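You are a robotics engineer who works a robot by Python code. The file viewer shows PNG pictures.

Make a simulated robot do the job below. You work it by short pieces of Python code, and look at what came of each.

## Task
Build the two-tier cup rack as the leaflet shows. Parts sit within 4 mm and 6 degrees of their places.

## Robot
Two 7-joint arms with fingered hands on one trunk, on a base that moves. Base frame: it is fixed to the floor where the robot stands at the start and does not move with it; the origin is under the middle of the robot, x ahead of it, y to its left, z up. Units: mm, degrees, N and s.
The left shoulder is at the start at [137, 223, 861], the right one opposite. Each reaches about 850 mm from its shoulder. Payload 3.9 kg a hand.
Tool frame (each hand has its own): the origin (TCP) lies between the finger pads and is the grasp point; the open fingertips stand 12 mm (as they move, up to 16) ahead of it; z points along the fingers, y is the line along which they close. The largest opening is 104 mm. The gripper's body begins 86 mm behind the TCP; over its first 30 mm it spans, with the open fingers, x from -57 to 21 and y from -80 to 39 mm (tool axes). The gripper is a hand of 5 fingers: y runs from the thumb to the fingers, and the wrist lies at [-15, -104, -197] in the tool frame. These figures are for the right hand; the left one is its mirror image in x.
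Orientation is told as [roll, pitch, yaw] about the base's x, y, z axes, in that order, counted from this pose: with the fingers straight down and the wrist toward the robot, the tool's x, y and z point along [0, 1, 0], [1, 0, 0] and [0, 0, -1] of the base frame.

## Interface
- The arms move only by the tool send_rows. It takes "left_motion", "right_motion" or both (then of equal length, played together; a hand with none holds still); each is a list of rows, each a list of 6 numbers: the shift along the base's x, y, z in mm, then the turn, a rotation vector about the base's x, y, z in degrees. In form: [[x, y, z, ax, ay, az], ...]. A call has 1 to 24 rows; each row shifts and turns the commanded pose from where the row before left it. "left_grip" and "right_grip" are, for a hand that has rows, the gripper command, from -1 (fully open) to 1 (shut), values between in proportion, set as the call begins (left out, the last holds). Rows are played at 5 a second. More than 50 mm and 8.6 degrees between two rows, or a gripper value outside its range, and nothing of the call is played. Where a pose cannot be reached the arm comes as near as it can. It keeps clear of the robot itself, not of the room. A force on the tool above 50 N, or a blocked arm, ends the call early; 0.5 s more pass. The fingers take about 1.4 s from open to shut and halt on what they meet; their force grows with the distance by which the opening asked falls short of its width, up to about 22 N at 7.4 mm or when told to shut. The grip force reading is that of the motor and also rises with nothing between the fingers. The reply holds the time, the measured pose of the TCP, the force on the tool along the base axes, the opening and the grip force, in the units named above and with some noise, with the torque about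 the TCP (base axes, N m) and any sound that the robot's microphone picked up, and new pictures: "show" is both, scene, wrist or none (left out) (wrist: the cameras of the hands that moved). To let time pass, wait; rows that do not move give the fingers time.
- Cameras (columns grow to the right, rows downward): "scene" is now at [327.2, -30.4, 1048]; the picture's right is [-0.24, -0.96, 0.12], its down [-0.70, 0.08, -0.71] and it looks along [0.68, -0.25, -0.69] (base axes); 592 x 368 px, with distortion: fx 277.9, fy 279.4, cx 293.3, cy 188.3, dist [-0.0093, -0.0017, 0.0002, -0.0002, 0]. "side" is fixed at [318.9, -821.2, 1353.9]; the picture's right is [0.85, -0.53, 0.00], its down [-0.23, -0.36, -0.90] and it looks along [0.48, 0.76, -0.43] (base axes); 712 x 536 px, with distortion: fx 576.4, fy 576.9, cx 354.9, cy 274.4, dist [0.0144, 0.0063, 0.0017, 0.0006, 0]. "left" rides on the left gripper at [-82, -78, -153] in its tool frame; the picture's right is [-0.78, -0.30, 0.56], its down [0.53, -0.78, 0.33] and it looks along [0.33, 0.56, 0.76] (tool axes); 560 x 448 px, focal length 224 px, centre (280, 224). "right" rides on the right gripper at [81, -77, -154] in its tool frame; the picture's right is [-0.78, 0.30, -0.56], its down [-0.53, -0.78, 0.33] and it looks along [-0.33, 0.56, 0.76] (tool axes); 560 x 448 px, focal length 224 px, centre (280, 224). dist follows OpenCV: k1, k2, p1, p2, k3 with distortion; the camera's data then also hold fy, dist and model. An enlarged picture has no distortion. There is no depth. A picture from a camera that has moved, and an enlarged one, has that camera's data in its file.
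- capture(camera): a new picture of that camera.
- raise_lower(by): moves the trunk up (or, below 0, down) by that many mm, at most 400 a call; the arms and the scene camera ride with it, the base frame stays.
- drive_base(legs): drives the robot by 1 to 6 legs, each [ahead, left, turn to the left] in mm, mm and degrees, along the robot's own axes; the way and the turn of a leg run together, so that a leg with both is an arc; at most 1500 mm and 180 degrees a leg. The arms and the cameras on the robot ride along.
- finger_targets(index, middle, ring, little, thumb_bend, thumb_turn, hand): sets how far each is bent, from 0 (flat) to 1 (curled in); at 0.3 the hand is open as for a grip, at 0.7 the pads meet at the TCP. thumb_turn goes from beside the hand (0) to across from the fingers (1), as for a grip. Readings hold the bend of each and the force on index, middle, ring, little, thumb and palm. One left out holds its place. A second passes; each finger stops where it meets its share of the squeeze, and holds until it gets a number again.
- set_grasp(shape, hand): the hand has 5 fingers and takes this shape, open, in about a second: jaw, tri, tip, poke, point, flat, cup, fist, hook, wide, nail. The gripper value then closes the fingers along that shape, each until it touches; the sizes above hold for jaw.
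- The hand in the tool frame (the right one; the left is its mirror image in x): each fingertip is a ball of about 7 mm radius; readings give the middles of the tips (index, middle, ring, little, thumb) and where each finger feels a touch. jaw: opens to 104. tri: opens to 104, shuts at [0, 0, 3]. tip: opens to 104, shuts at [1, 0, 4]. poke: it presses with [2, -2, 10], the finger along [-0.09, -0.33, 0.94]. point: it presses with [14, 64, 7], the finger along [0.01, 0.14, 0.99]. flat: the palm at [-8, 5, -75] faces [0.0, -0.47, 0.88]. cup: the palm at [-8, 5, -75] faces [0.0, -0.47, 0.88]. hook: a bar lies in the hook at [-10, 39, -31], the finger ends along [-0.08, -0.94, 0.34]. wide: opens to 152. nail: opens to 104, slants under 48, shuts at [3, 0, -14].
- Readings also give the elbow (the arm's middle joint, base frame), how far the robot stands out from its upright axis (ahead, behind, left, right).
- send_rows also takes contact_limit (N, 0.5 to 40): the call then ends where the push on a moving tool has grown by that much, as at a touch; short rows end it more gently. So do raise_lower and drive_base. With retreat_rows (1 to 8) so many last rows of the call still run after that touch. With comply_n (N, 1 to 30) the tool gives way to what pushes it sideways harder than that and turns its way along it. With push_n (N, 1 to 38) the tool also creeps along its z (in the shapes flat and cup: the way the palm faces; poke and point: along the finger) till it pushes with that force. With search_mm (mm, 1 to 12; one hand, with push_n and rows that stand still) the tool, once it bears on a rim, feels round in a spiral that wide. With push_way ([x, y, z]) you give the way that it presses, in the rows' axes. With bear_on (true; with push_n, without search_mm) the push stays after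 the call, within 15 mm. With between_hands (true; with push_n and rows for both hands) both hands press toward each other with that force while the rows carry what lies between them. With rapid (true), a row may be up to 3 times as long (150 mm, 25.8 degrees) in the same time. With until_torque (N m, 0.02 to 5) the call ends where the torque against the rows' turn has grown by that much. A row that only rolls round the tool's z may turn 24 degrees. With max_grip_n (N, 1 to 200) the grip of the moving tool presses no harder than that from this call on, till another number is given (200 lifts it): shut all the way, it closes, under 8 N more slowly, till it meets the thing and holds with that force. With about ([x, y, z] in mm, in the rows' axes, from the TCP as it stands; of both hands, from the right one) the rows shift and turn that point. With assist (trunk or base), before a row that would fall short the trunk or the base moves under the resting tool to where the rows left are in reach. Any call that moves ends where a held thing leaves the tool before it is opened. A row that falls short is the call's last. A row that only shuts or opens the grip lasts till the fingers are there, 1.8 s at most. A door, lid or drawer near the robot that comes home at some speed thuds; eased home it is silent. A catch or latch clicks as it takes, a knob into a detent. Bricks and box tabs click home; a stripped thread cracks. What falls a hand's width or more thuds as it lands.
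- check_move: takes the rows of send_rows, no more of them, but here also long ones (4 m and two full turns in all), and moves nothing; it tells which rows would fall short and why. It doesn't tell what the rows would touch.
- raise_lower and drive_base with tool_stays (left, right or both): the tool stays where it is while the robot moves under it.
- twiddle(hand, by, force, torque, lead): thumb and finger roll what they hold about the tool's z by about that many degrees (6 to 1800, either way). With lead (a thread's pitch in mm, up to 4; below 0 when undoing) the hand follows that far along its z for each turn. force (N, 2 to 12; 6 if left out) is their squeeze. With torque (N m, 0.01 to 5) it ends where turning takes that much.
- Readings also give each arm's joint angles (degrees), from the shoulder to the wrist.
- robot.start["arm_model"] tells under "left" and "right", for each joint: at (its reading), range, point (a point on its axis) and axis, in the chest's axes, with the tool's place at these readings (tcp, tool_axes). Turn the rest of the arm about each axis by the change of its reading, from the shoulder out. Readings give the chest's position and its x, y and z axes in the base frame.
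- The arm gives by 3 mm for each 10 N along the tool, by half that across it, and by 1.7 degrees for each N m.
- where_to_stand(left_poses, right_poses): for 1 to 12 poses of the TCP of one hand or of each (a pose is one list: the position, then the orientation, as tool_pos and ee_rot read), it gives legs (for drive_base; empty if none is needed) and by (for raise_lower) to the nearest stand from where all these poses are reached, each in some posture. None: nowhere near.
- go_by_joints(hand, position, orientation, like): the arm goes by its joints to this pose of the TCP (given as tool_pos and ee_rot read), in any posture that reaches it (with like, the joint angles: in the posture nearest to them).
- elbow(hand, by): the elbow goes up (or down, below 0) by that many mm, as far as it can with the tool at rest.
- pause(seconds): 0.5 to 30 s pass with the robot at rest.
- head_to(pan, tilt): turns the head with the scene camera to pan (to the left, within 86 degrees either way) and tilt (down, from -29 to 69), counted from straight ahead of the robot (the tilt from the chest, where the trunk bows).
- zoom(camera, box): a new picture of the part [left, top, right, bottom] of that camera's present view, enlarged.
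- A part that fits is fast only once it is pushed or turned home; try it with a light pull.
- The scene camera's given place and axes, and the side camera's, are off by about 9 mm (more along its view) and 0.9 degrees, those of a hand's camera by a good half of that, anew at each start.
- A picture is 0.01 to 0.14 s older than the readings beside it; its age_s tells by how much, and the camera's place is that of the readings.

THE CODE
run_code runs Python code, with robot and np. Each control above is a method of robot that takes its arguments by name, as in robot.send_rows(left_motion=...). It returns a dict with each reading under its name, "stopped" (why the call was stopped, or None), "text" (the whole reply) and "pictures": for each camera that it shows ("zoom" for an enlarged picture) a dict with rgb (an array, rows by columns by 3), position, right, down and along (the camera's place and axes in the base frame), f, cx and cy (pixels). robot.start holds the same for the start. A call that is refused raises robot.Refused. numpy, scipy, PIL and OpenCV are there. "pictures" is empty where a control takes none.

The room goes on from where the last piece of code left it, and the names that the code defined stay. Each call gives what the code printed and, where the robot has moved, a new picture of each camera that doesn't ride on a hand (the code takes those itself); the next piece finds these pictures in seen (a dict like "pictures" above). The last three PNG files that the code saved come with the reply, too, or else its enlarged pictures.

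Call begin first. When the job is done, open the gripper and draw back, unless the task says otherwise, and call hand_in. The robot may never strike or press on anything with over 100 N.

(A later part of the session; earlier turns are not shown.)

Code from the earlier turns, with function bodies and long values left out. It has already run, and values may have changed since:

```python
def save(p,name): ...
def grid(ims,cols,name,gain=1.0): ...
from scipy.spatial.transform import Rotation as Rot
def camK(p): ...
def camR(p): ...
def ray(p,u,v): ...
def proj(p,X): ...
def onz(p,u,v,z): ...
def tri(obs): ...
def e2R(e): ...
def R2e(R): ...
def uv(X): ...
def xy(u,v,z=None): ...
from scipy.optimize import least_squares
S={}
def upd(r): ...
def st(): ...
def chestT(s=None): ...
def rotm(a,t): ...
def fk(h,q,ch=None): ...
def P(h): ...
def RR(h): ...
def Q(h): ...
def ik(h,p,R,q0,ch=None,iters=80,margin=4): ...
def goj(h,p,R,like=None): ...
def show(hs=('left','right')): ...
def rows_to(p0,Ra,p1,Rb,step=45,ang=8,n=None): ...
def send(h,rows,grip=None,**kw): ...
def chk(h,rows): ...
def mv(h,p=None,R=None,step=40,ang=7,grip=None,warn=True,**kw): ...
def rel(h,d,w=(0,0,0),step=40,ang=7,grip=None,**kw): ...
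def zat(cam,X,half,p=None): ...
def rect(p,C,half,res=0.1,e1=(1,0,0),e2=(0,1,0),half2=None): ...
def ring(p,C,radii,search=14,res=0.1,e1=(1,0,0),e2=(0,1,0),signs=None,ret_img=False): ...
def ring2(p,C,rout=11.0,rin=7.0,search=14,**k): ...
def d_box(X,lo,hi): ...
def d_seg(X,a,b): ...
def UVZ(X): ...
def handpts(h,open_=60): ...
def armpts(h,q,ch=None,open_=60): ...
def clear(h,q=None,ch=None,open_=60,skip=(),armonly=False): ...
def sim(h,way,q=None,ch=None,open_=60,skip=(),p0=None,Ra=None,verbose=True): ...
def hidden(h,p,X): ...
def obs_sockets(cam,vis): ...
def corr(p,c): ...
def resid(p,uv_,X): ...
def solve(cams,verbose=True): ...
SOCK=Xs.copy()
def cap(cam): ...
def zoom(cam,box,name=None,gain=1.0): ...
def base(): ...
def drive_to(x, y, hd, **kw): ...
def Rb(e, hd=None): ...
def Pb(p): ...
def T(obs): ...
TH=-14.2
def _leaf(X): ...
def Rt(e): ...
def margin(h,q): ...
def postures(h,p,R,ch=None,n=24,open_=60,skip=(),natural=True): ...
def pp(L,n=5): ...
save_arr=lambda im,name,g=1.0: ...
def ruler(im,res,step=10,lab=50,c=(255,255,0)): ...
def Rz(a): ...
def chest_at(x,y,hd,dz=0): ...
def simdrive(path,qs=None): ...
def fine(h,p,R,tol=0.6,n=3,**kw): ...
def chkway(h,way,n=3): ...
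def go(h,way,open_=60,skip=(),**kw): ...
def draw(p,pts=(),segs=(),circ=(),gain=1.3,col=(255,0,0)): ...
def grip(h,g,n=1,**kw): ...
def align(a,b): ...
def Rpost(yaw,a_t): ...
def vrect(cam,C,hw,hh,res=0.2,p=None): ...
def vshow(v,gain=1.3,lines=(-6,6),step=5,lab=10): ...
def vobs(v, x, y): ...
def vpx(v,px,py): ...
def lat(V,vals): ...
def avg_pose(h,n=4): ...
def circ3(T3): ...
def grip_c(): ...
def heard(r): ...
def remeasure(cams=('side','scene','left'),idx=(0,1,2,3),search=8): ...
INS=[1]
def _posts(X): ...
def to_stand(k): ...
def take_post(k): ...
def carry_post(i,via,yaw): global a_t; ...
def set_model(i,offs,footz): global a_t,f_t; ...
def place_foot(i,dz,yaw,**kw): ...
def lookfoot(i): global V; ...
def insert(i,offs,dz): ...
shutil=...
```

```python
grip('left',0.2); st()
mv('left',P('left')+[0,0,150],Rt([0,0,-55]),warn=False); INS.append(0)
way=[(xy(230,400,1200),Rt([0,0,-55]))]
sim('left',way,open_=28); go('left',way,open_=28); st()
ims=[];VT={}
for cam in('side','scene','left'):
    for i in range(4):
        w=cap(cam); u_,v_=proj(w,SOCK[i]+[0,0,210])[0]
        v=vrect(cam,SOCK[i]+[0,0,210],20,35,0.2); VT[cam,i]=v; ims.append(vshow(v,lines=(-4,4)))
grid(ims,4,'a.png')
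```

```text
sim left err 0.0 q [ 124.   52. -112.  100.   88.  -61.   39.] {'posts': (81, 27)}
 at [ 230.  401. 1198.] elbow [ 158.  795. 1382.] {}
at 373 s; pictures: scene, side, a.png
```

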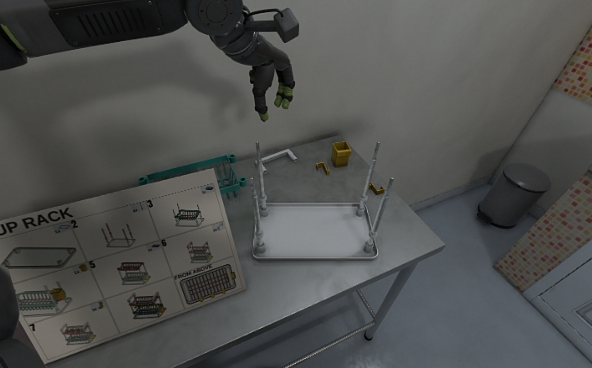

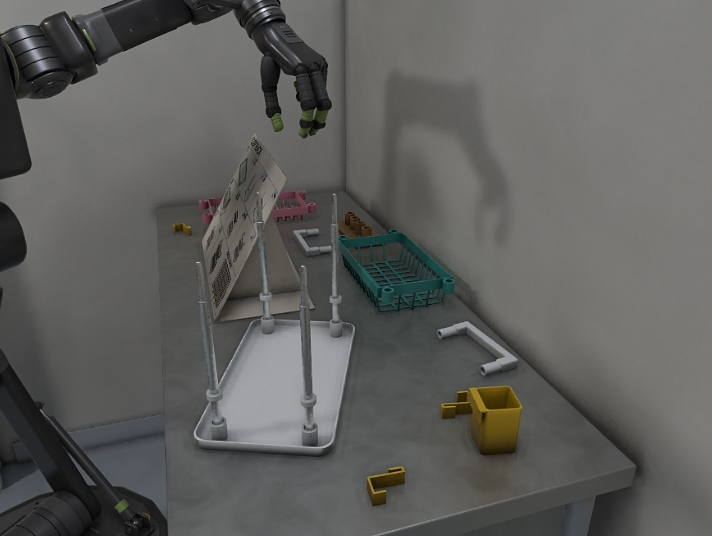

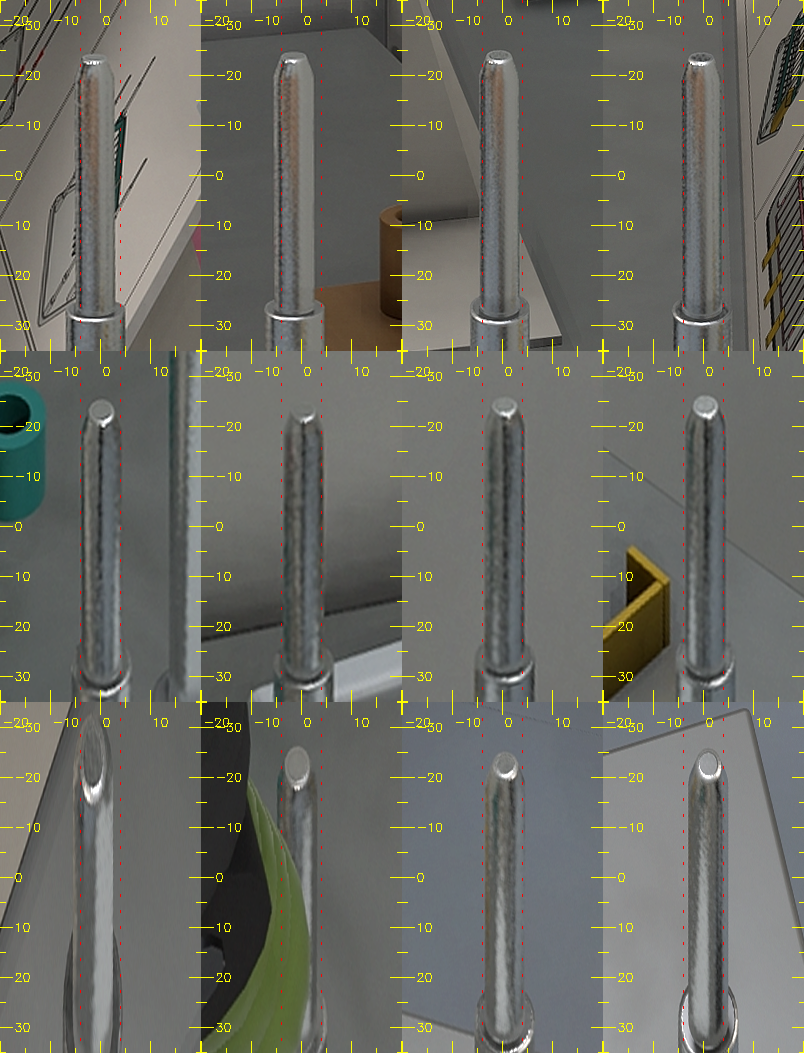

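```python
px={'side':[(96,59),(294-201,58),(499-402,56),(700-603,58)],'scene':[(101,411-351),(304-201,411-351),(505-402,407-351),(705-603,407-351)],'left':[(94,757-702),(297-201,765-702),(505-402,764-702),(708-603,763-702)]}
TOP=[]
for i in range(4):
    X,e=tri([vpx(VT[c,i],*px[c][i]) for c in px]); TOP.append(X); print(X,X-SOCK[i],e)
TOP=np.array(TOP)
LOC=np.array([[-62.1,142.3],[62.1,142.3],[62.1,-142.3],[-62.1,-142.3]])
def fitframe(Xs,L=LOC):
    Xs=np.asarray(Xs)[:,:2]; c=Xs.mean(0); Lm=L-L.mean(0); d=Xs-c
    a=np.arctan2((Lm[:,0]*d[:,1]-Lm[:,1]*d[:,0]).sum(),(Lm*d).sum()); M=np.array([[np.cos(a),-np.sin(a)],[np.sin(a),np.cos(a)]])
    c=c-M@L.mean(0)
    return c,np.degrees(a),np.linalg.norm(L@M.T+c-Xs,axis=1)
RC,RA,e=fitframe(TOP); print(RC,RA,e,uv(RC))
def rk(a,b,z): return np.r_[RC,0]+Rz(RA)@np.array([a,b,0.])+[0,0,z]
def set_rack(c,a):
    global RC,RA,SOCK
    RC,RA=np.array(c,float),a; SOCK=np.array([rk(*l,851.2) for l in LOC])
set_rack(RC,RA)
def Rrim(n_deg,phi,psi):
    # n: world heading of the closing direction; phi: y axis raised; psi: lean about the plate normal (+ = wrist to the left of n)
    return Rz(n_deg)@Rot.from_euler('x',-psi,degrees=True).as_matrix()@e2R([0,-phi,0])
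GC=xy(468.5,467.5,871)
for hd,vv,dz in((45,450,0),(45,450,-100),(60,400,0),(60,400,-100)):
  for psi in(15,30):
    R=Rrim(TH+90,25,psi); ch=chest_at(*xy(-290,vv),TH+hd,dz)
    print(hd,vv,dz,psi,'wrist',uv(GC+R@[-15,-104,-197]).round(0),'sh',uv(fk('right',Q('right'),ch)[2][1]).round(0)); pp(postures('right',GC-3.5*R[:,2],R,ch,n=14,open_=25),2)
```

```text
[ 671.69   20.6  1084.57] [ -0.58   0.59 233.41] [0.3, 0.5, 0.6]
[ 769.76  -55.35 1084.88] [ -1.13   0.52 233.72] [0.3, 0.5, 0.6]
[ 595.64 -280.49 1084.9 ] [ -0.61   0.38 233.74] [0.1, 0.5, 0.5]
[ 497.35 -204.61 1084.7 ] [ -0.57   0.37 233.54] [0.2, 0.6, 0.5]
[ 633.61 -129.96] -37.72772164456359 [0.12 0.08 0.03 0.12] [183.76 315.77]
45 450 0 15 wrist [ 448.  290. 1005.] sh [-129.  302. 1267.]
   [  60.   44. -134.    7.   44.   71.   51.] margin 5 clear 49 posts
   [  52.   41.   10.    7.   82.  -74. -122.] margin 5 clear 50 posts
45 450 0 30 wrist [414. 290. 995.] sh [-129.  302. 1267.]
   [  67.   58. -119.   41.   35.   50.   24.] margin 28 clear 42 posts
   [  39.   26.   52.   41.   50.  -81. -126.] margin 34 clear 40 posts
45 450 -100 15 wrist [ 448.  290. 1005.] sh [-129.  302. 1167.]
   [ 46.  32.  41.  45.  52. -92. -99.] margin 23 clear 31 posts
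   [  91.   61. -139.   45. -154.  -56. -128.] margin 8 clear 18 posts
45 450 -100 30 wrist [414. 290. 995.] sh [-129.  302. 1167.]
   [  29.   36.   26.   59.   76.  -77. -103.] margin 38 clear -8 posts
   [  72.   72. -101.   59.    3.   40.   44.] margin 46 clear -30 posts
60 400 0 15 wrist [ 448.  290. 1005.] sh [ -96.  298. 1267.]
   [  56.   72. -108.   42. -150.  -53. -139.] margin 14 clear 56 posts
   [ 33.  72. -68.  42.   6.  51.  50.] margin 40 clear 24 posts
60 400 0 30 wrist [414. 290. 995.] sh [ -96.  298. 1267.]
   [ 48.  77. -97.  56.  38.  43.  16.] margin 50 clear 47 posts
   [  23.   28.   62.   56.   57.  -82. -119.] margin 33 clear 30 posts
60 400 -100 15 wrist [ 448.  290. 1005.] sh [ -96.  298. 1167.]
   [ 29.  36.  56.  60.  56. -94. -92.] margin 21 clear 28 posts
   [ 16.  45.  40.  60.  80. -81. -87.] margin 34 clear -19 posts
60 400 -100 30 wrist [414. 290. 995.] sh [ -96.  298. 1167.]
   [  48.   23.   83.   71.   22. -105. -122.] margin 10 clear -6 posts
   [  6.  43.  41.  71.  85. -69. -96.] margin 46 clear -45 posts
at 373 s; pictures: none, as the robot has not moved
```

```python
def pp(L,n=5,h=None,ch=None):
    for o in L[:n]: print('  ',o[0].round(0),'margin',round(o[1]),'clear',o[2],o[3], '' if h is None else ('elbow',uv(fk(h,o[0],ch)[2][3]).round(0).tolist()))
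    if not L: print('   none')
for hd,vv,psi in((55,420,30),(55,420,20),(40,430,30)):
    R=Rrim(TH+90,25,psi); ch=chest_at(*xy(-290,vv),TH+hd,0)
    L=postures('right',GC-3.5*R[:,2],R,ch,n=60,open_=25); L.sort(key=lambda o:-o[2])
    print(hd,vv,psi); pp(L,10,'right',ch)
```

```text
55 420 30
   [  76.   68. -142.   52.   57.   51.   11.] margin 5 clear 65 posts ('elbow', [212.0, 236.0, 1219.0])
   [  70.   70. -129.   52. -131.  -48. -166.] margin 6 clear 62 posts ('elbow', [208.0, 222.0, 1212.0])
   [  69.   70. -128.   52.   48.   48.   14.] margin 19 clear 60 posts ('elbow', [208.0, 221.0, 1211.0])
   [  62.   72. -115.   52. -140.  -46. -163.] margin 9 clear 50 posts ('elbow', [203.0, 211.0, 1203.0])
   [  62.   72. -114.   52.   40.   45.   17.] margin 33 clear 49 posts ('elbow', [203.0, 210.0, 1203.0])
   [  36.   24.   73.   52.   38.  -89. -127.] margin 26 clear 46 posts ('elbow', [120.0, 359.0, 1036.0])
   [  29.   27.   60.   52.   53.  -83. -121.] margin 32 clear 39 posts ('elbow', [113.0, 326.0, 1023.0])
   [ 50.  72. -95.  52.  28.  43.  22.] margin 50 clear 34 posts ('elbow', [196.0, 198.0, 1190.0])
   [ 39.  72. -78.  52.  18.  42.  27.] margin 50 clear 22 posts ('elbow', [190.0, 190.0, 1179.0])
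   [  23.   31.   50.   52.   66.  -78. -118.] margin 37 clear 17 posts ('elbow', [110.0, 296.0, 1020.0])
55 420 20
   [  70.   66. -132.   43. -136.  -54. -149.] margin 15 clear 70 posts ('elbow', [211.0, 242.0, 1204.0])
   [  74.   64. -143.   43.   52.   57.   29.] margin 4 clear 70 posts ('elbow', [214.0, 253.0, 1209.0])
   [  69.   66. -129.   43.   42.   54.   32.] margin 18 clear 67 posts ('elbow', [210.0, 239.0, 1203.0])
   [  61.   68. -114.   43.   31.   52.   35.] margin 33 clear 53 posts ('elbow', [206.0, 227.0, 1194.0])
   [  34.   31.   62.   43.   47.  -86. -116.] margin 29 clear 41 posts ('elbow', [138.0, 327.0, 1048.0])
   [  54.   69. -100.   43.   22.   51.   39.] margin 41 clear 40 posts ('elbow', [201.0, 219.0, 1185.0])
   [  41.   29.   76.   43.   30.  -91. -121.] margin 24 clear 39 posts ('elbow', [145.0, 354.0, 1062.0])
   [ 45.  69. -83.  43.  11.  50.  43.] margin 41 clear 25 posts ('elbow', [195.0, 210.0, 1173.0])
   [  28.   35.   49.   43.   62.  -81. -112.] margin 34 clear 19 posts ('elbow', [135.0, 299.0, 1044.0])
   [  69.   34.  131.   43.  -39.  -89. -147.] margin 16 clear 16 posts ('elbow', [194.0, 384.0, 1162.0])
40 430 30
   [  73.   43. -144.   32.   55.   55.   23.] margin 3 clear 51 posts ('elbow', [174.0, 249.0, 1180.0])
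   [  54.   19.   75.   32.   18.  -81. -136.] margin 30 clear 46 posts ('elbow', [128.0, 332.0, 1092.0])
   [  71.   45. -133.   32.   44.   53.   25.] margin 14 clear 42 posts ('elbow', [171.0, 240.0, 1175.0])
   [  67.   47. -120.   32.   32.   51.   29.] margin 27 clear 32 posts ('elbow', [168.0, 230.0, 1168.0])
   [  63.   48. -105.   32.   18.   50.   33.] margin 30 clear 21 posts ('elbow', [164.0, 222.0, 1157.0])
   [  44.   24.   40.   32.   55.  -74. -127.] margin 30 clear 14 posts ('elbow', [118.0, 294.0, 1069.0])
   [ 59.  49. -93.  32.   7.  49.  36.] margin 30 clear 12 posts ('elbow', [159.0, 217.0, 1149.0])
   [ 56.  49. -83.  32.  -3.  49.  39.] margin 30 clear 6 posts ('elbow', [156.0, 214.0, 1140.0])
   [  42.   27.   28.   32.   66.  -71. -125.] margin 30 clear 4 posts ('elbow', [117.0, 279.0, 1067.0])
   [ 51.  48. -66.  32. -20.  50.  44.] margin 30 clear -1 posts ('elbow', [149.0, 212.0, 1126.0])
at 373 s; pictures: none, as the robot has not moved
```

```python
standG=(*xy(-292,460),TH+55); chG=chest_at(*standG)
RG=Rrim(TH+89.7,25,25); PG=GC-3.5*RG[:,2]
qg,e=ik('right',PG,RG,[66,70,-122,48,38,50,24],chG); print(qg,e,uv(fk('right',qg,chG)[2][3]),clear('right',qg,chG,open_=25))
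wayb=[(PG-60*RG[:,2],RG),(xy(430,440,1050),RG),(xy(380,440,1230),RG)]
qpre,e,_=sim('right',wayb,q=qg,ch=chG,open_=25)
print(uv(fk('right',qpre,chG)[2][3]))
ppre,Rpre=fk('right',qpre)[:2]; print('here',uv(ppre),R2e(Rpre)); show()
print(uv(P('right')),uv(P('left')))
```

```text
[  62.92   71.87 -121.62   46.22   40.73   53.75   24.27] 0.00021220036755091785 [ 200.65  248.01 1204.43] {'table': (32, 27), 'wall': (66, 26), 'wallL': (826, 24), 'leaflet': (178, 19), 'stand': (337, 24), 'posts': (66, 10)}
sim right err 0.0 q [ 77. 110. -66.  94. -41.  51. 103.] {'table': (57, 27), 'wall': (78, 26), 'posts': (66, 5)}
[  96.76   86.66 1295.89]
here [-439.24  -66.36 1230.  ] [-27.23 -22.52 -12.65]
left [ 699.8  -58.6 1198.4] [-0.1, 0.2, -68.7] F [-0.2, -0.5, 0.3] M [0.01, 0.01, -0.01] w 43.3 gf 0.1 ff [0.1, 0.0, 0.0, 0.0, 0.0, 0.0] q [124.0, 52.3, -112.3, 100.6, 88.2, -61.9, 39.7]
right [ 219.  -308.3 1283.5] [0.0, -19.9, -58.7] F [-0.4, 0.3, 0.3] M [0.02, -0.01, 0.04] w 103.5 gf 0.0 ff [0.0, 0.0, 0.0, 0.0, 0.1, 0.0] q [74.9, 60.2, -35.7, 117.5, 58.2, -90.7, 41.2]
[-174.43   41.17 1283.5 ] [ 230.43  401.18 1198.4 ]
at 373 s; pictures: none, as the robot has not moved
```

```python
wayb=[(PG-60*RG[:,2],RG),(xy(435,440,1000),RG),(xy(430,445,1190),RG)]
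qpre,e,_=sim('right',wayb,q=qg,ch=chG,open_=25)
ppre,Rpre=fk('right',qpre)[:2]; print('here',uv(ppre),R2e(Rpre))
way=[(Pb([470,200,1270]),Rb([0,-20,0]))]
sim('left',way); go('left',way)
goj('right',ppre,Rpre,qpre); show()
simdrive([(*xy(-310,480),TH-45),(*xy(-310,480),TH+55),standG])
```

```text
sim right err 0.0 q [ 83. 103. -76.  82. -39.  53.  95.] {'table': (57, 27), 'wall': (78, 26), 'posts': (66, 5)}
here [-442.38 -116.51 1190.  ] [-27.23 -22.52 -12.65]
sim left err 0.0 q [ 135.   54. -111.  124.   66.  -70.   75.] {'posts': (112, 27)}
 at [ 167.  409. 1270.] elbow [ 141.  828. 1405.] {}
left [ 637.6  -35.  1269.2] [0.1, -20.1, -58.9] F [1.0, -0.1, -0.2] M [0.02, 0.02, 0.02] w 43.3 gf 0.0 ff [0.0, 0.1, 0.1, 0.0, 0.0, 0.1] q [136.0, 55.1, -111.6, 124.3, 66.3, -68.8, 74.6]
right [ -79.6 -395.7 1190.3] [-27.1, -22.7, -12.7] F [0.2, -0.1, -0.4] M [0.0, 0.0, -0.01] w 103.5 gf 0.1 ff [0.0, 0.0, 0.0, 0.0, 0.0, 0.0] q [77.6, 103.5, -71.9, 83.3, -37.3, 51.3, 94.3]
drive clearance {('right', 'wall'): (113, 26), ('right', 'posts'): (125, 3)}
at 379 s; pictures: scene, side
```

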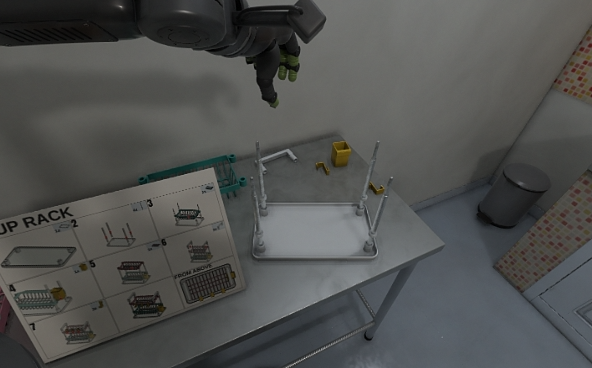

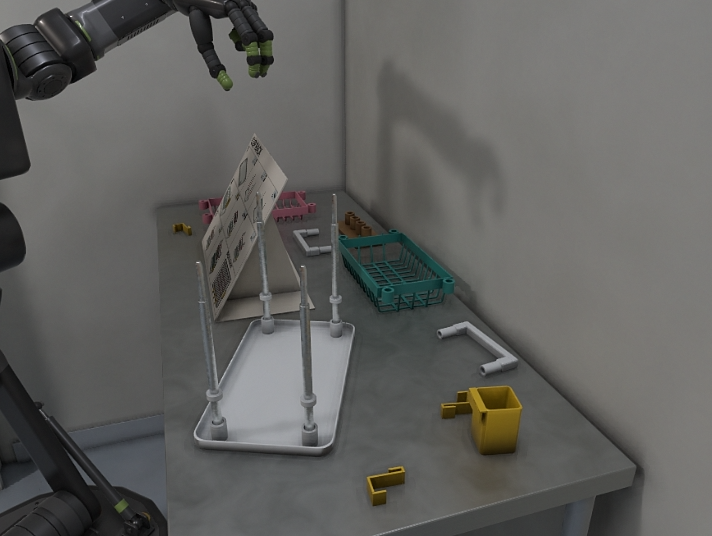

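```python
drive_to(*xy(-315,470),TH-45)
drive_to(*xy(-315,465),TH+55)
drive_to(*standG)
r=upd(robot.head_to(pan=-55,tilt=40))
grip('right',0.3); st(); print(S['right_fingertips'])
show(); print(clear('right',open_=25),uv(P('right')))
save(cap('right'),'a.png')
```

```text
base [185.3 138.5 -59.2] uv [-316.7   466.05] out [519.0, 310.0, 550.0, 729.0]
base [192.2 137.2  42.1] uv [-309.69  466.48] out [518.0, 310.0, 548.0, 731.0]
base [205.8 125.3  40.6] uv [-293.59  458.28] out [519.0, 310.0, 548.0, 731.0]
[[5.4, 25.2, 4.5], [-11.2, 25.6, 3.3], [-26.9, 26.0, 0.5], [-41.8, 26.9, -12.5], [0.1, -26.1, 3.0]]
left [ 430.2  584.7 1270.1] [0.1, -20.0, 40.5] F [0.5, -0.4, 0.1] M [-0.02, 0.02, 0.06] w 43.3 gf 0.1 ff [0.1, 0.1, 0.1, 0.0, 0.0, 0.0] q [135.9, 55.0, -111.6, 124.3, 66.3, -68.9, 74.7]
right [ 903.9  -62.7 1190.1] [-27.2, -22.6, 86.7] F [0.1, 0.3, -0.1] M [-0.02, -0.03, 0.02] w 36.8 gf 0.1 ff [0.0, 0.0, 0.1, 0.0, 0.0, 0.0] q [77.6, 103.5, -72.0, 83.2, -37.2, 51.4, 94.2]
{'table': (351, 27), 'wall': (108, 26), 'wallL': (847, 24), 'leaflet': (201, 23), 'stand': (378, 24), 'posts': (129, 3)} [ 429.3   447.28 1190.1 ]
at 392 s; pictures: scene, side, a.png
```

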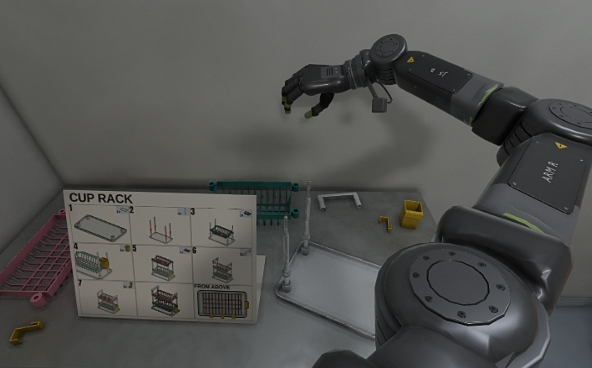

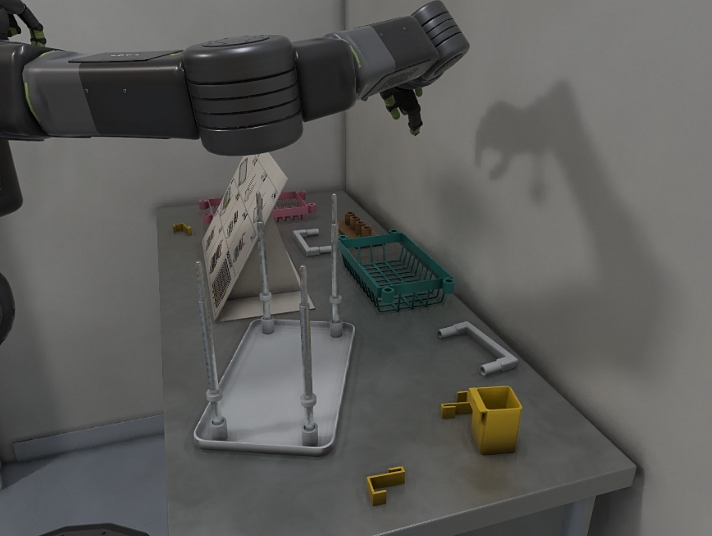

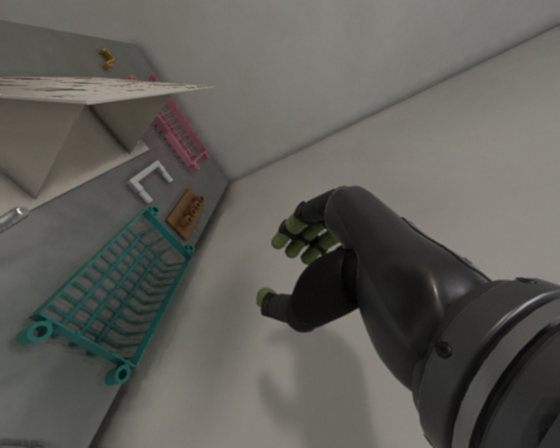

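```python
def stepgo(h,way,n=50,minc=25,open_=25,skip=(),**kw):
    for p,R in way:
        p=np.asarray(p,float)
        k=int(max(1,np.ceil(np.linalg.norm(p-P(h))/n),np.ceil(np.degrees(Rot.from_matrix(R@RR(h).T).magnitude())/15)))
        p0,Ra=P(h),RR(h); w=Rot.from_matrix(R@Ra.T).as_rotvec()
        for j in range(1,k+1):
            pj=p0+(p-p0)*j/k; Rj=Rot.from_rotvec(w*j/k).as_matrix()@Ra
            q,e,wst=sim(h,[(pj,Rj)],open_=open_,skip=skip,verbose=False)
            if min(v[0] for v in wst.values())<minc or e>0.02: print('HALT predicted',wst,e); return False
            r=mv(h,pj,Rj,warn=False,**kw)
            if r['stopped'] or np.linalg.norm(P(h)-pj)>10: print('HALT',P(h)-pj); return False
        c={k_:v for k_,v in clear(h,open_=open_,skip=skip).items() if v[0]<90}
        print(' at',uv(P(h)).round(0),'elbow',uv(S[h+'_elbow']).round(0),'q',Q(h).round(0),c)
    return True
stepgo('right',[(xy(432,442,1090),RG),(xy(435,440,1000),RG),(PG-70*RG[:,2],RG)],step=25)
st()
GL=np.array([xy(406.3,451.6,882.9),xy(530.8,453,882.9),xy(531.4,737.6,882.9),xy(406.2,735.9,882.9)])
w=cap('right')
for X in GL[:2]:
    z=zat('right',X,30,w); r_=ring(z,X,[11.5,7],search=6,signs=[0,1]); print(uv(r_['X']),r_['s'])
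save(w,'a.png'); save(z,'b.png')
```

```text
at [ 431.  441. 1090.] elbow [ 129.  114. 1280.] q [ 77. 103. -89.  83. -21.  43.  73.] {}
 at [ 437.  440. 1002.] elbow [ 146.  134. 1265.] q [  78.   97. -106.   76.    1.   40.   49.] {'posts': (80, 10)}
 at [439. 434. 929.] elbow [ 176.  170. 1250.] q [  72.   89. -117.   67.   24.   45.   29.] {'table': (89, 27), 'posts': (63, 6)}
[405.28 447.89 882.9 ] 0.98
[527.87 448.7  882.9 ] 1.01
at 398 s; pictures: scene, side, a.png, b.png
```

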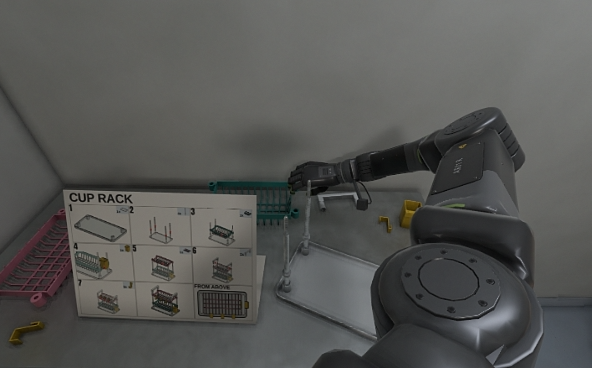

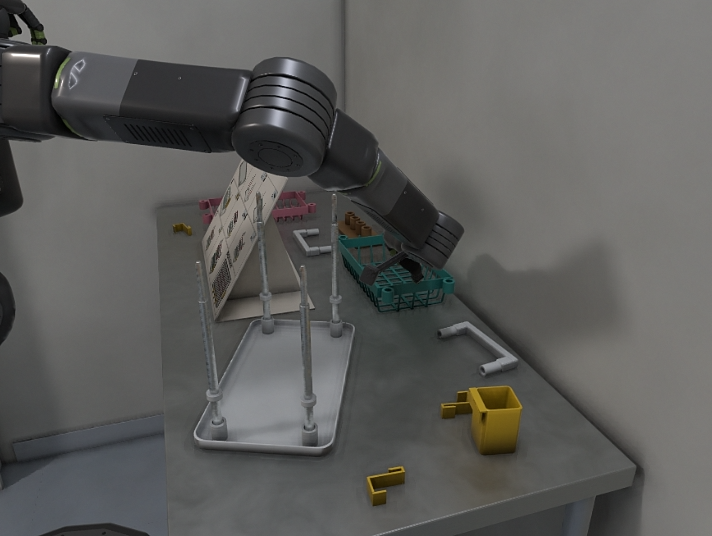

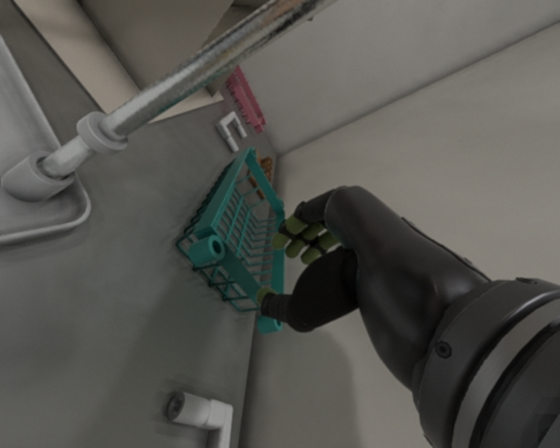

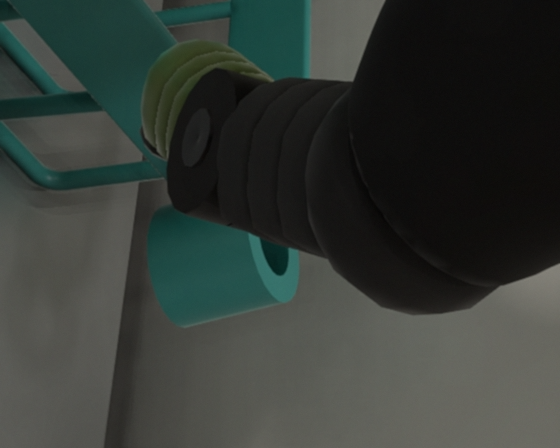

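```python
stepgo('right',[(PG,RG)],n=40,step=10,contact_limit=3,skip=('table',))
fine('right',PG,RG,tol=1.0,n=2); print(P('right')-PG); show(['right'])
z=zat('right',P('right'),60); zs_=zat('side',P('right'),50); zc=zat('scene',P('right'),60)
grid([z['rgb'],zc['rgb']],2,'a.png',1.5)
```

```text
at [468. 465. 876.] elbow [ 200.  240. 1204.] q [  61.   74. -117.   48.   38.   52.   25.] {'wall': (68, 26), 'posts': (63, 5)}
[ 1.6  -0.39  0.53]
right [946.8 -54.2 874.4] [-27.0, -22.1, 86.7] F [0.5, 0.1, 1.1] M [0.0, -0.02, 0.0] w 36.9 gf 0.0 ff [0.1, 0.1, 0.0, 0.0, 0.0, 0.0] q [61.4, 73.2, -117.1, 47.5, 36.6, 52.4, 25.7]
at 405 s; pictures: scene, side, a.png
```

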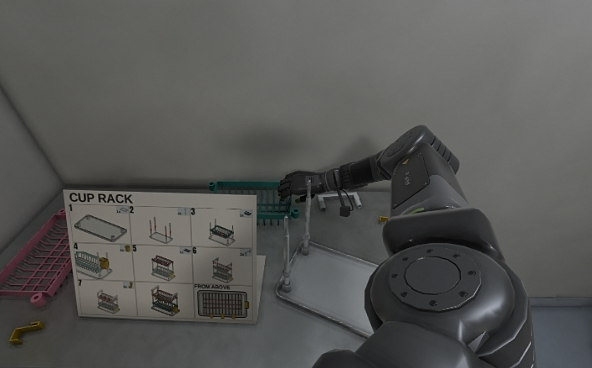

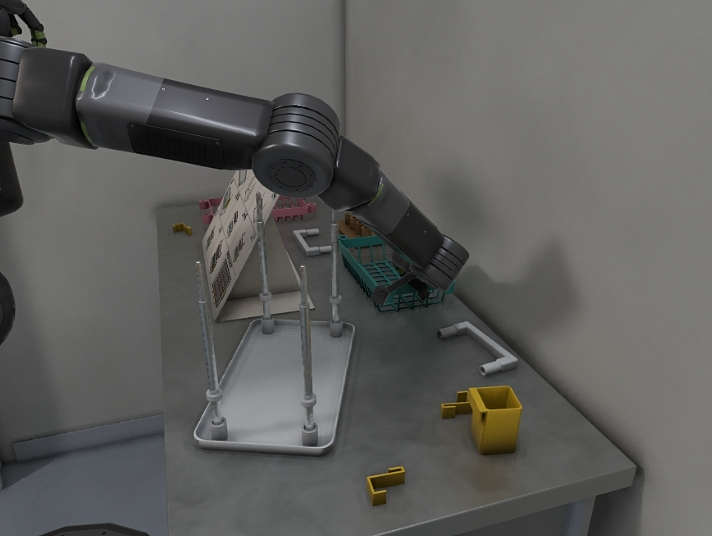

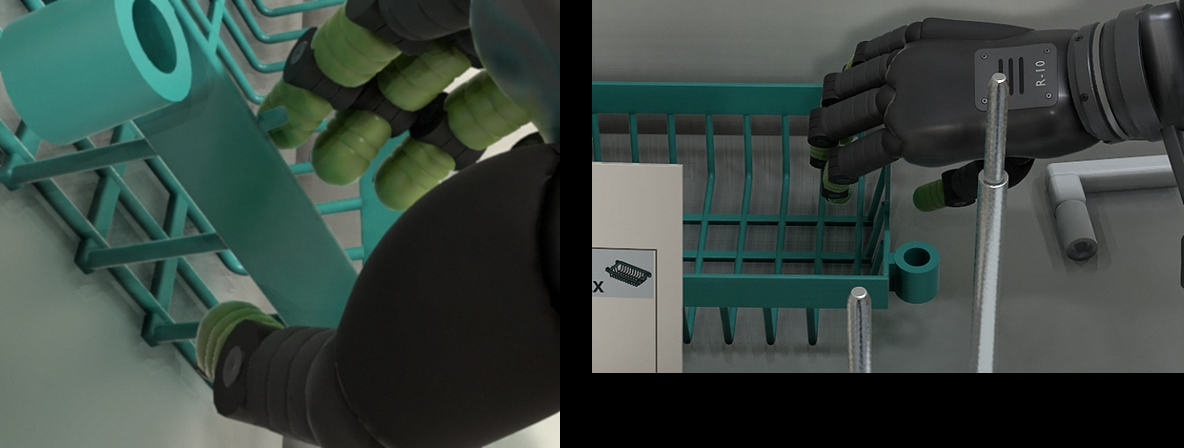

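```python
def touches(h):
    t=S.get(h+'_touch') or []
    return [None if x is None else uv(P(h)+RR(h)@np.array(x)).round(1).tolist() for x in t]
grip('right',0.7); grip('right',1.0,n=2); st(); show(['right']); print(S['right_fingertips']); print(touches('right'))
z0=zat('right',P('right'),60); zc0=zat('scene',xy(468,560,870),170)
rel('right',[0,0,14],step=3); upd(robot.pause(seconds=1.5)); show(['right']); print(touches('right'))
z=zat('right',P('right'),60); zc=zat('scene',xy(468,560,870),170); zs_=zat('side',xy(468,600,870),110)
grid([z0['rgb'],zc0['rgb'],z['rgb'],zc['rgb']],2,'a.png',1.5); save(zs_,'b.png')
```

```text
right [946.3 -54.7 873.9] [-26.8, -22.0, 86.2] F [0.6, -0.9, 0.1] M [-0.17, 0.08, 0.01] w 0.2 gf 21.6 ff [13.1, 6.0, 3.1, 0.1, 22.4, 0.0] q [61.6, 73.5, -117.0, 48.1, 36.7, 51.5, 25.6]
[[8.4, 6.4, 4.1], [-9.6, 5.6, 3.8], [-26.5, 5.4, -0.1], [-42.4, 3.1, -11.6], [1.7, -5.3, 2.2]]
[[461.8, 468.4, 870.4], [477.7, 467.2, 875.9], [491.4, 466.4, 888.5], None, [467.9, 465.9, 869.4]]
right [946.8 -53.2 887.8] [-26.8, -22.0, 86.2] F [-0.1, -0.5, -1.8] M [-0.21, 0.02, 0.0] w 0.2 gf 22.3 ff [13.7, 7.0, 3.3, 0.0, 24.1, 0.0] q [66.3, 75.3, -120.2, 51.0, 35.5, 50.2, 26.4]
[[461.3, 471.0, 883.5], [479.7, 468.4, 891.3], [491.0, 468.3, 901.7], None, [469.6, 467.4, 883.1]]
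at 412 s; pictures: scene, side, a.png, b.png
```

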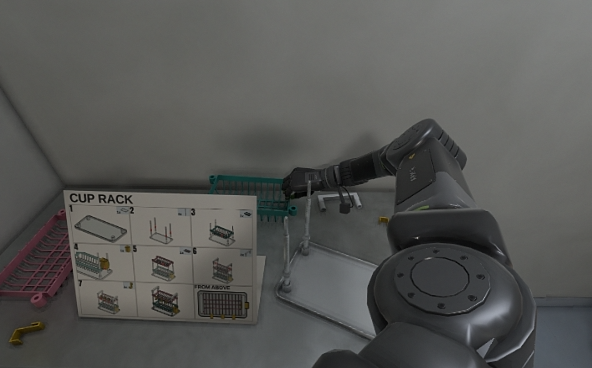

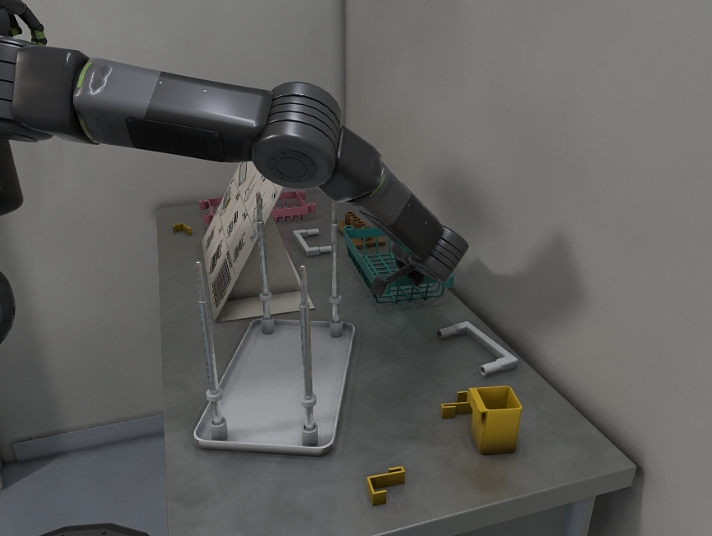

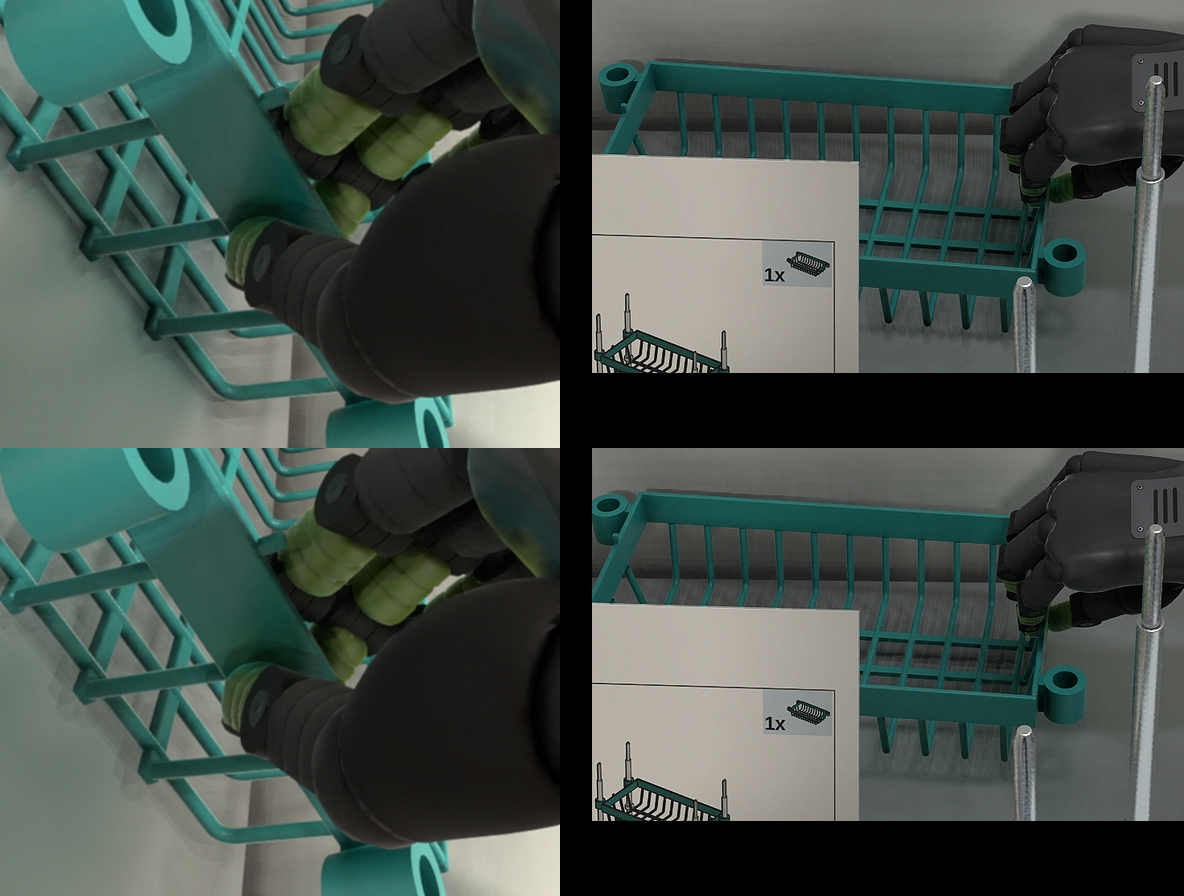

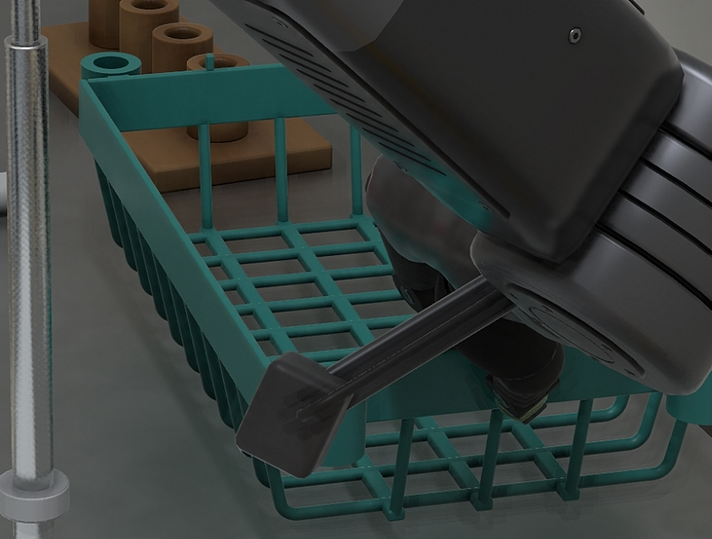

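```python
RGh=RR('right')
stepgo('right',[(xy(455,460,930),RG),(xy(440,450,1000),RG)],n=70,step=10,open_=10)
show(['right']); print(touches('right'))
stepgo('right',[(xy(430,445,1100),RG),(xy(425,445,1200),RG)],n=100,step=14,open_=10)
upd(robot.pause(seconds=1)); show(['right']); print(touches('right'))
r=upd(robot.head_to(pan=-45,tilt=25))
save(cap('right'),'a.png')
```

```text
at [454. 460. 931.] elbow [ 188.  196. 1243.] q [  74.   84. -118.   63.   25.   45.   30.] {'wall': (78, 26), 'posts': (67, 10)}
 at [440. 453. 998.] elbow [ 153.  144. 1260.] q [  82.   96. -109.   76.    1.   40.   50.] {'posts': (70, 10)}
right [915.9 -59.4 998. ] [-27.4, -22.8, 86.7] F [0.2, 0.9, -0.9] M [-0.16, 0.06, -0.04] w 0.2 gf 21.6 ff [13.4, 7.5, 3.7, 0.0, 24.6, 0.1] q [81.7, 95.6, -109.4, 75.6, 0.6, 39.6, 49.8]
[[432.9, 456.9, 993.7], [449.3, 455.2, 1000.3], [463.0, 454.6, 1010.9], None, [441.4, 453.1, 994.1]]
 at [ 430.  446. 1099.] elbow [ 127.  113. 1275.] q [ 79. 103. -88.  84. -25.  43.  78.] {}
 at [ 424.  447. 1200.] elbow [ 124.  113. 1284.] q [ 75. 104. -68.  84. -38.  52.  96.] {}
right [ 897.9  -64.3 1198.7] [-27.1, -22.3, 86.3] F [-0.1, -0.5, -1.6] M [-0.16, 0.05, -0.01] w 0.2 gf 22.4 ff [13.9, 8.0, 3.4, 0.0, 24.9, 0.0] q [75.2, 104.3, -67.6, 84.4, -38.8, 51.9, 97.2]
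[[417.2, 446.4, 1195.1], [437.2, 445.3, 1203.3], [447.9, 445.3, 1212.3], None, [425.9, 442.8, 1194.9]]
at 423 s; pictures: scene, side, a.png
```

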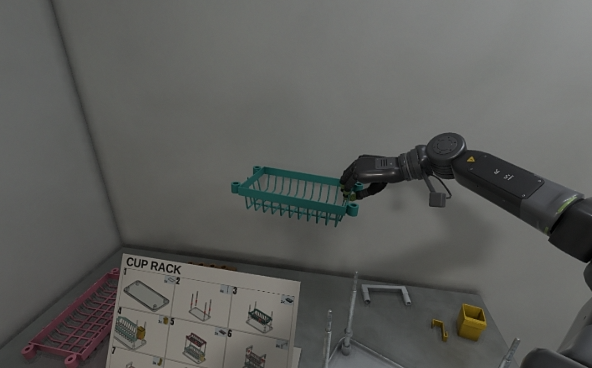

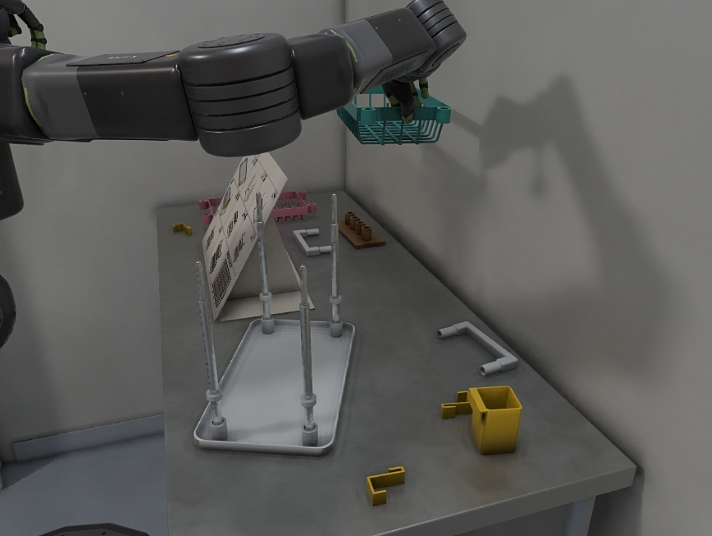

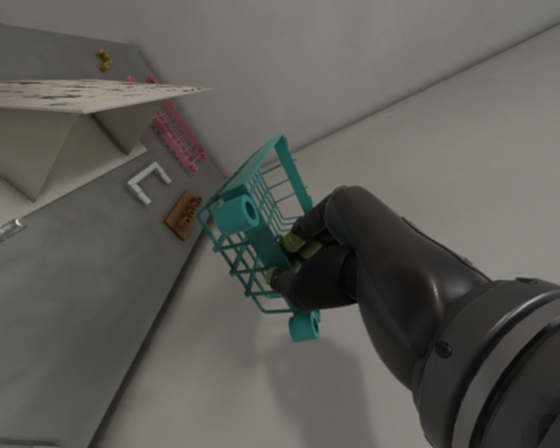

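```python
standR=(*(RC-620*np.array([np.cos(np.radians(RA)),np.sin(np.radians(RA))])),RA); print(uv(standR[:2]))
way=[(Pb([420,270,1290]),Rb([0,-20,0]))]
sim('left',way); go('left',way)
simdrive([(*xy(-400,480),TH+55),(*xy(-400,480),RA),standR])
drive_to(*xy(-400,480),base()[2])
drive_to(*standR)
show(); print(touches('right'))
RH=Rz(RA-TH)@RG
PH=rk(0,-128,1200)
sim('right',[(PH,RH)],open_=10); chkway('right',[(PH,RH)],n=6)
r=upd(robot.head_to(pan=0,tilt=35))
```

```text
[-384.69  563.27]
sim left err 0.0 q [ 144.   70. -111.  129.   74.  -73.   61.] {}
 at [-274.  958. 1290.] elbow [-675.  838. 1356.] {}
drive clearance {('right', 'wall'): (118, 26), ('right', 'leaflet'): (133, 23), ('right', 'posts'): (81, 27)}
base [107.2 177.3  41.1] uv [-401.93  484.51] out [467.0, 314.0, 597.0, 724.0]
base [142.3 251.  -37.2] uv [-385.99  564.56] out [467.0, 314.0, 598.0, 723.0]
left [ 637.3  212.4 1290.1] [0.1, -20.0, -37.5] F [-0.3, 0.0, -0.5] M [0.02, 0.01, 0.01] w 43.3 gf 0.0 ff [0.1, 0.1, 0.0, 0.0, 0.1, 0.0] q [142.7, 71.2, -108.5, 129.5, 74.2, -73.4, 60.6]
right [  99.6 -465.7 1200.7] [-27.2, -22.5, 8.3] F [0.0, 0.1, -1.3] M [0.03, 0.17, 0.0] w 0.2 gf 21.1 ff [12.5, 10.1, 1.7, 0.0, 24.1, 0.0] q [75.2, 104.4, -67.9, 84.4, -38.4, 51.7, 96.8]
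[[-248.9, -137.1, 1198.1], [-248.2, -152.0, 1204.9], [-247.5, -165.1, 1213.2], None, [-252.5, -144.6, 1197.9]]
sim right err 0.0 q [ 86.  34. -65.  55. -52.  70.  92.] {'posts': (107, 23)}
check: every row is in reach
at 433 s; pictures: scene, side
```

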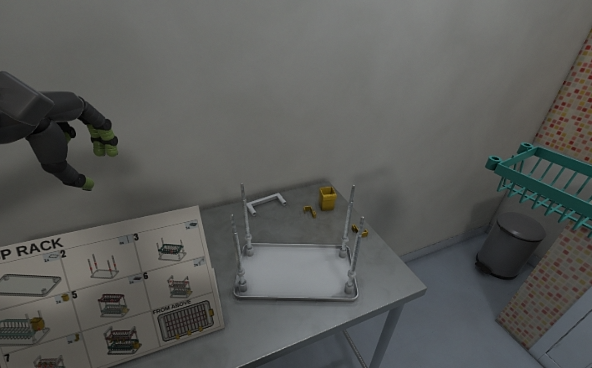

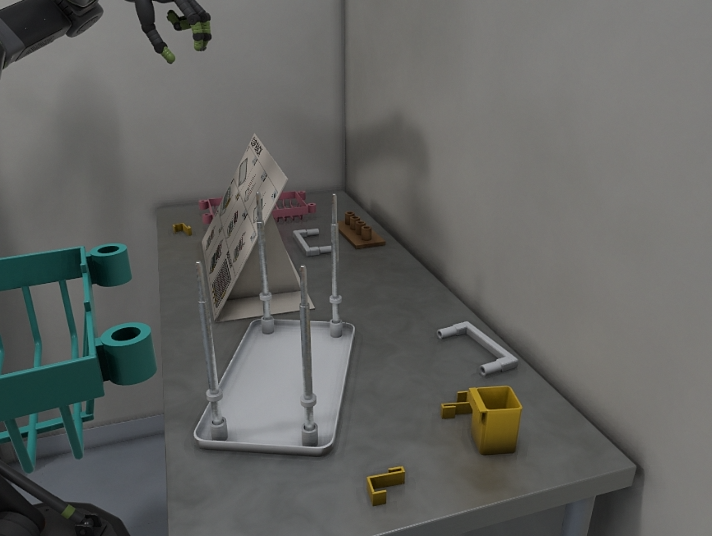

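```python
stepgo('right',[(PH,RH)],n=150,step=20,ang=3,open_=10)
upd(robot.pause(seconds=1.5)); show(['right']); print(touches('right'))
zc=zat('scene',rk(0,0,1200),200); zl=cap('left')
save(zc,'a.png'); save(zl,'b.png')
```

```text
at [ 134.  198. 1200.] elbow [-271.   87. 1248.] q [ 85.  34. -64.  57. -53.  69.  93.] {}
right [ 557.1 -231.6 1200.3] [-27.2, -22.8, 62.9] F [-0.3, -1.0, 0.2] M [-0.14, 0.16, 0.04] w 0.2 gf 22.0 ff [12.5, 8.9, 2.7, 0.0, 23.8, 0.1] q [84.9, 34.2, -63.9, 57.2, -52.6, 69.1, 93.5]
[[131.5, 203.1, 1198.9], [148.0, 194.2, 1204.8], [158.5, 188.6, 1214.0], None, [138.2, 195.8, 1196.5]]
at 443 s; pictures: scene, side, a.png, b.png
```

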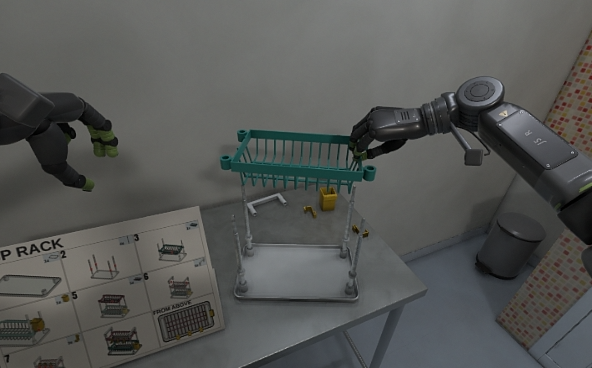

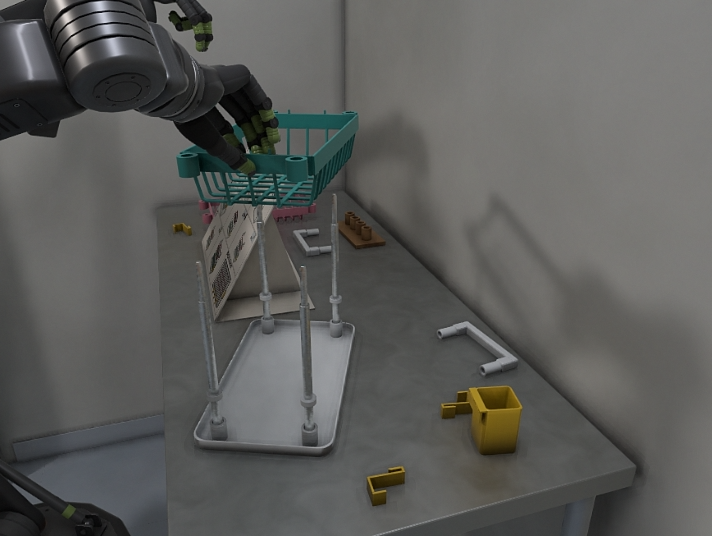

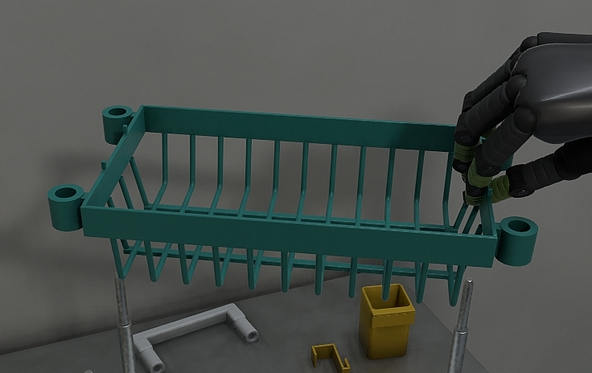

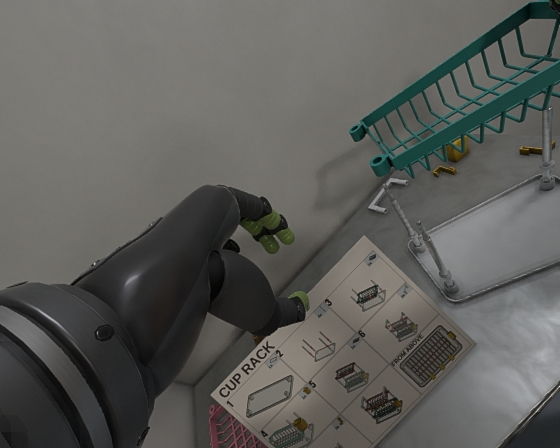

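```python
zs_=zat('side',rk(0,-140,1200),70); zr=zat('right',rk(-62,-142,1200),30)
zl=zat('left',rk(-30,142,1215),80)
grid([zs_['rgb'],zr['rgb'],zl['rgb']],3,'a.png',1.4)
def fitpts(obs,x0):
    # obs: (picture,u,v,model point); x: position + rotvec(deg)
    def f(x):
        R=Rot.from_rotvec(np.radians(x[3:])).as_matrix()
        return np.concatenate([resid(p,(u,v),x[:3]+R@np.array(m,float)) for p,u,v,m in obs])
    s=least_squares(f,x0); return s.x,np.abs(s.fun).max()
```

```text
at 443 s; pictures: none, as the robot has not moved
```

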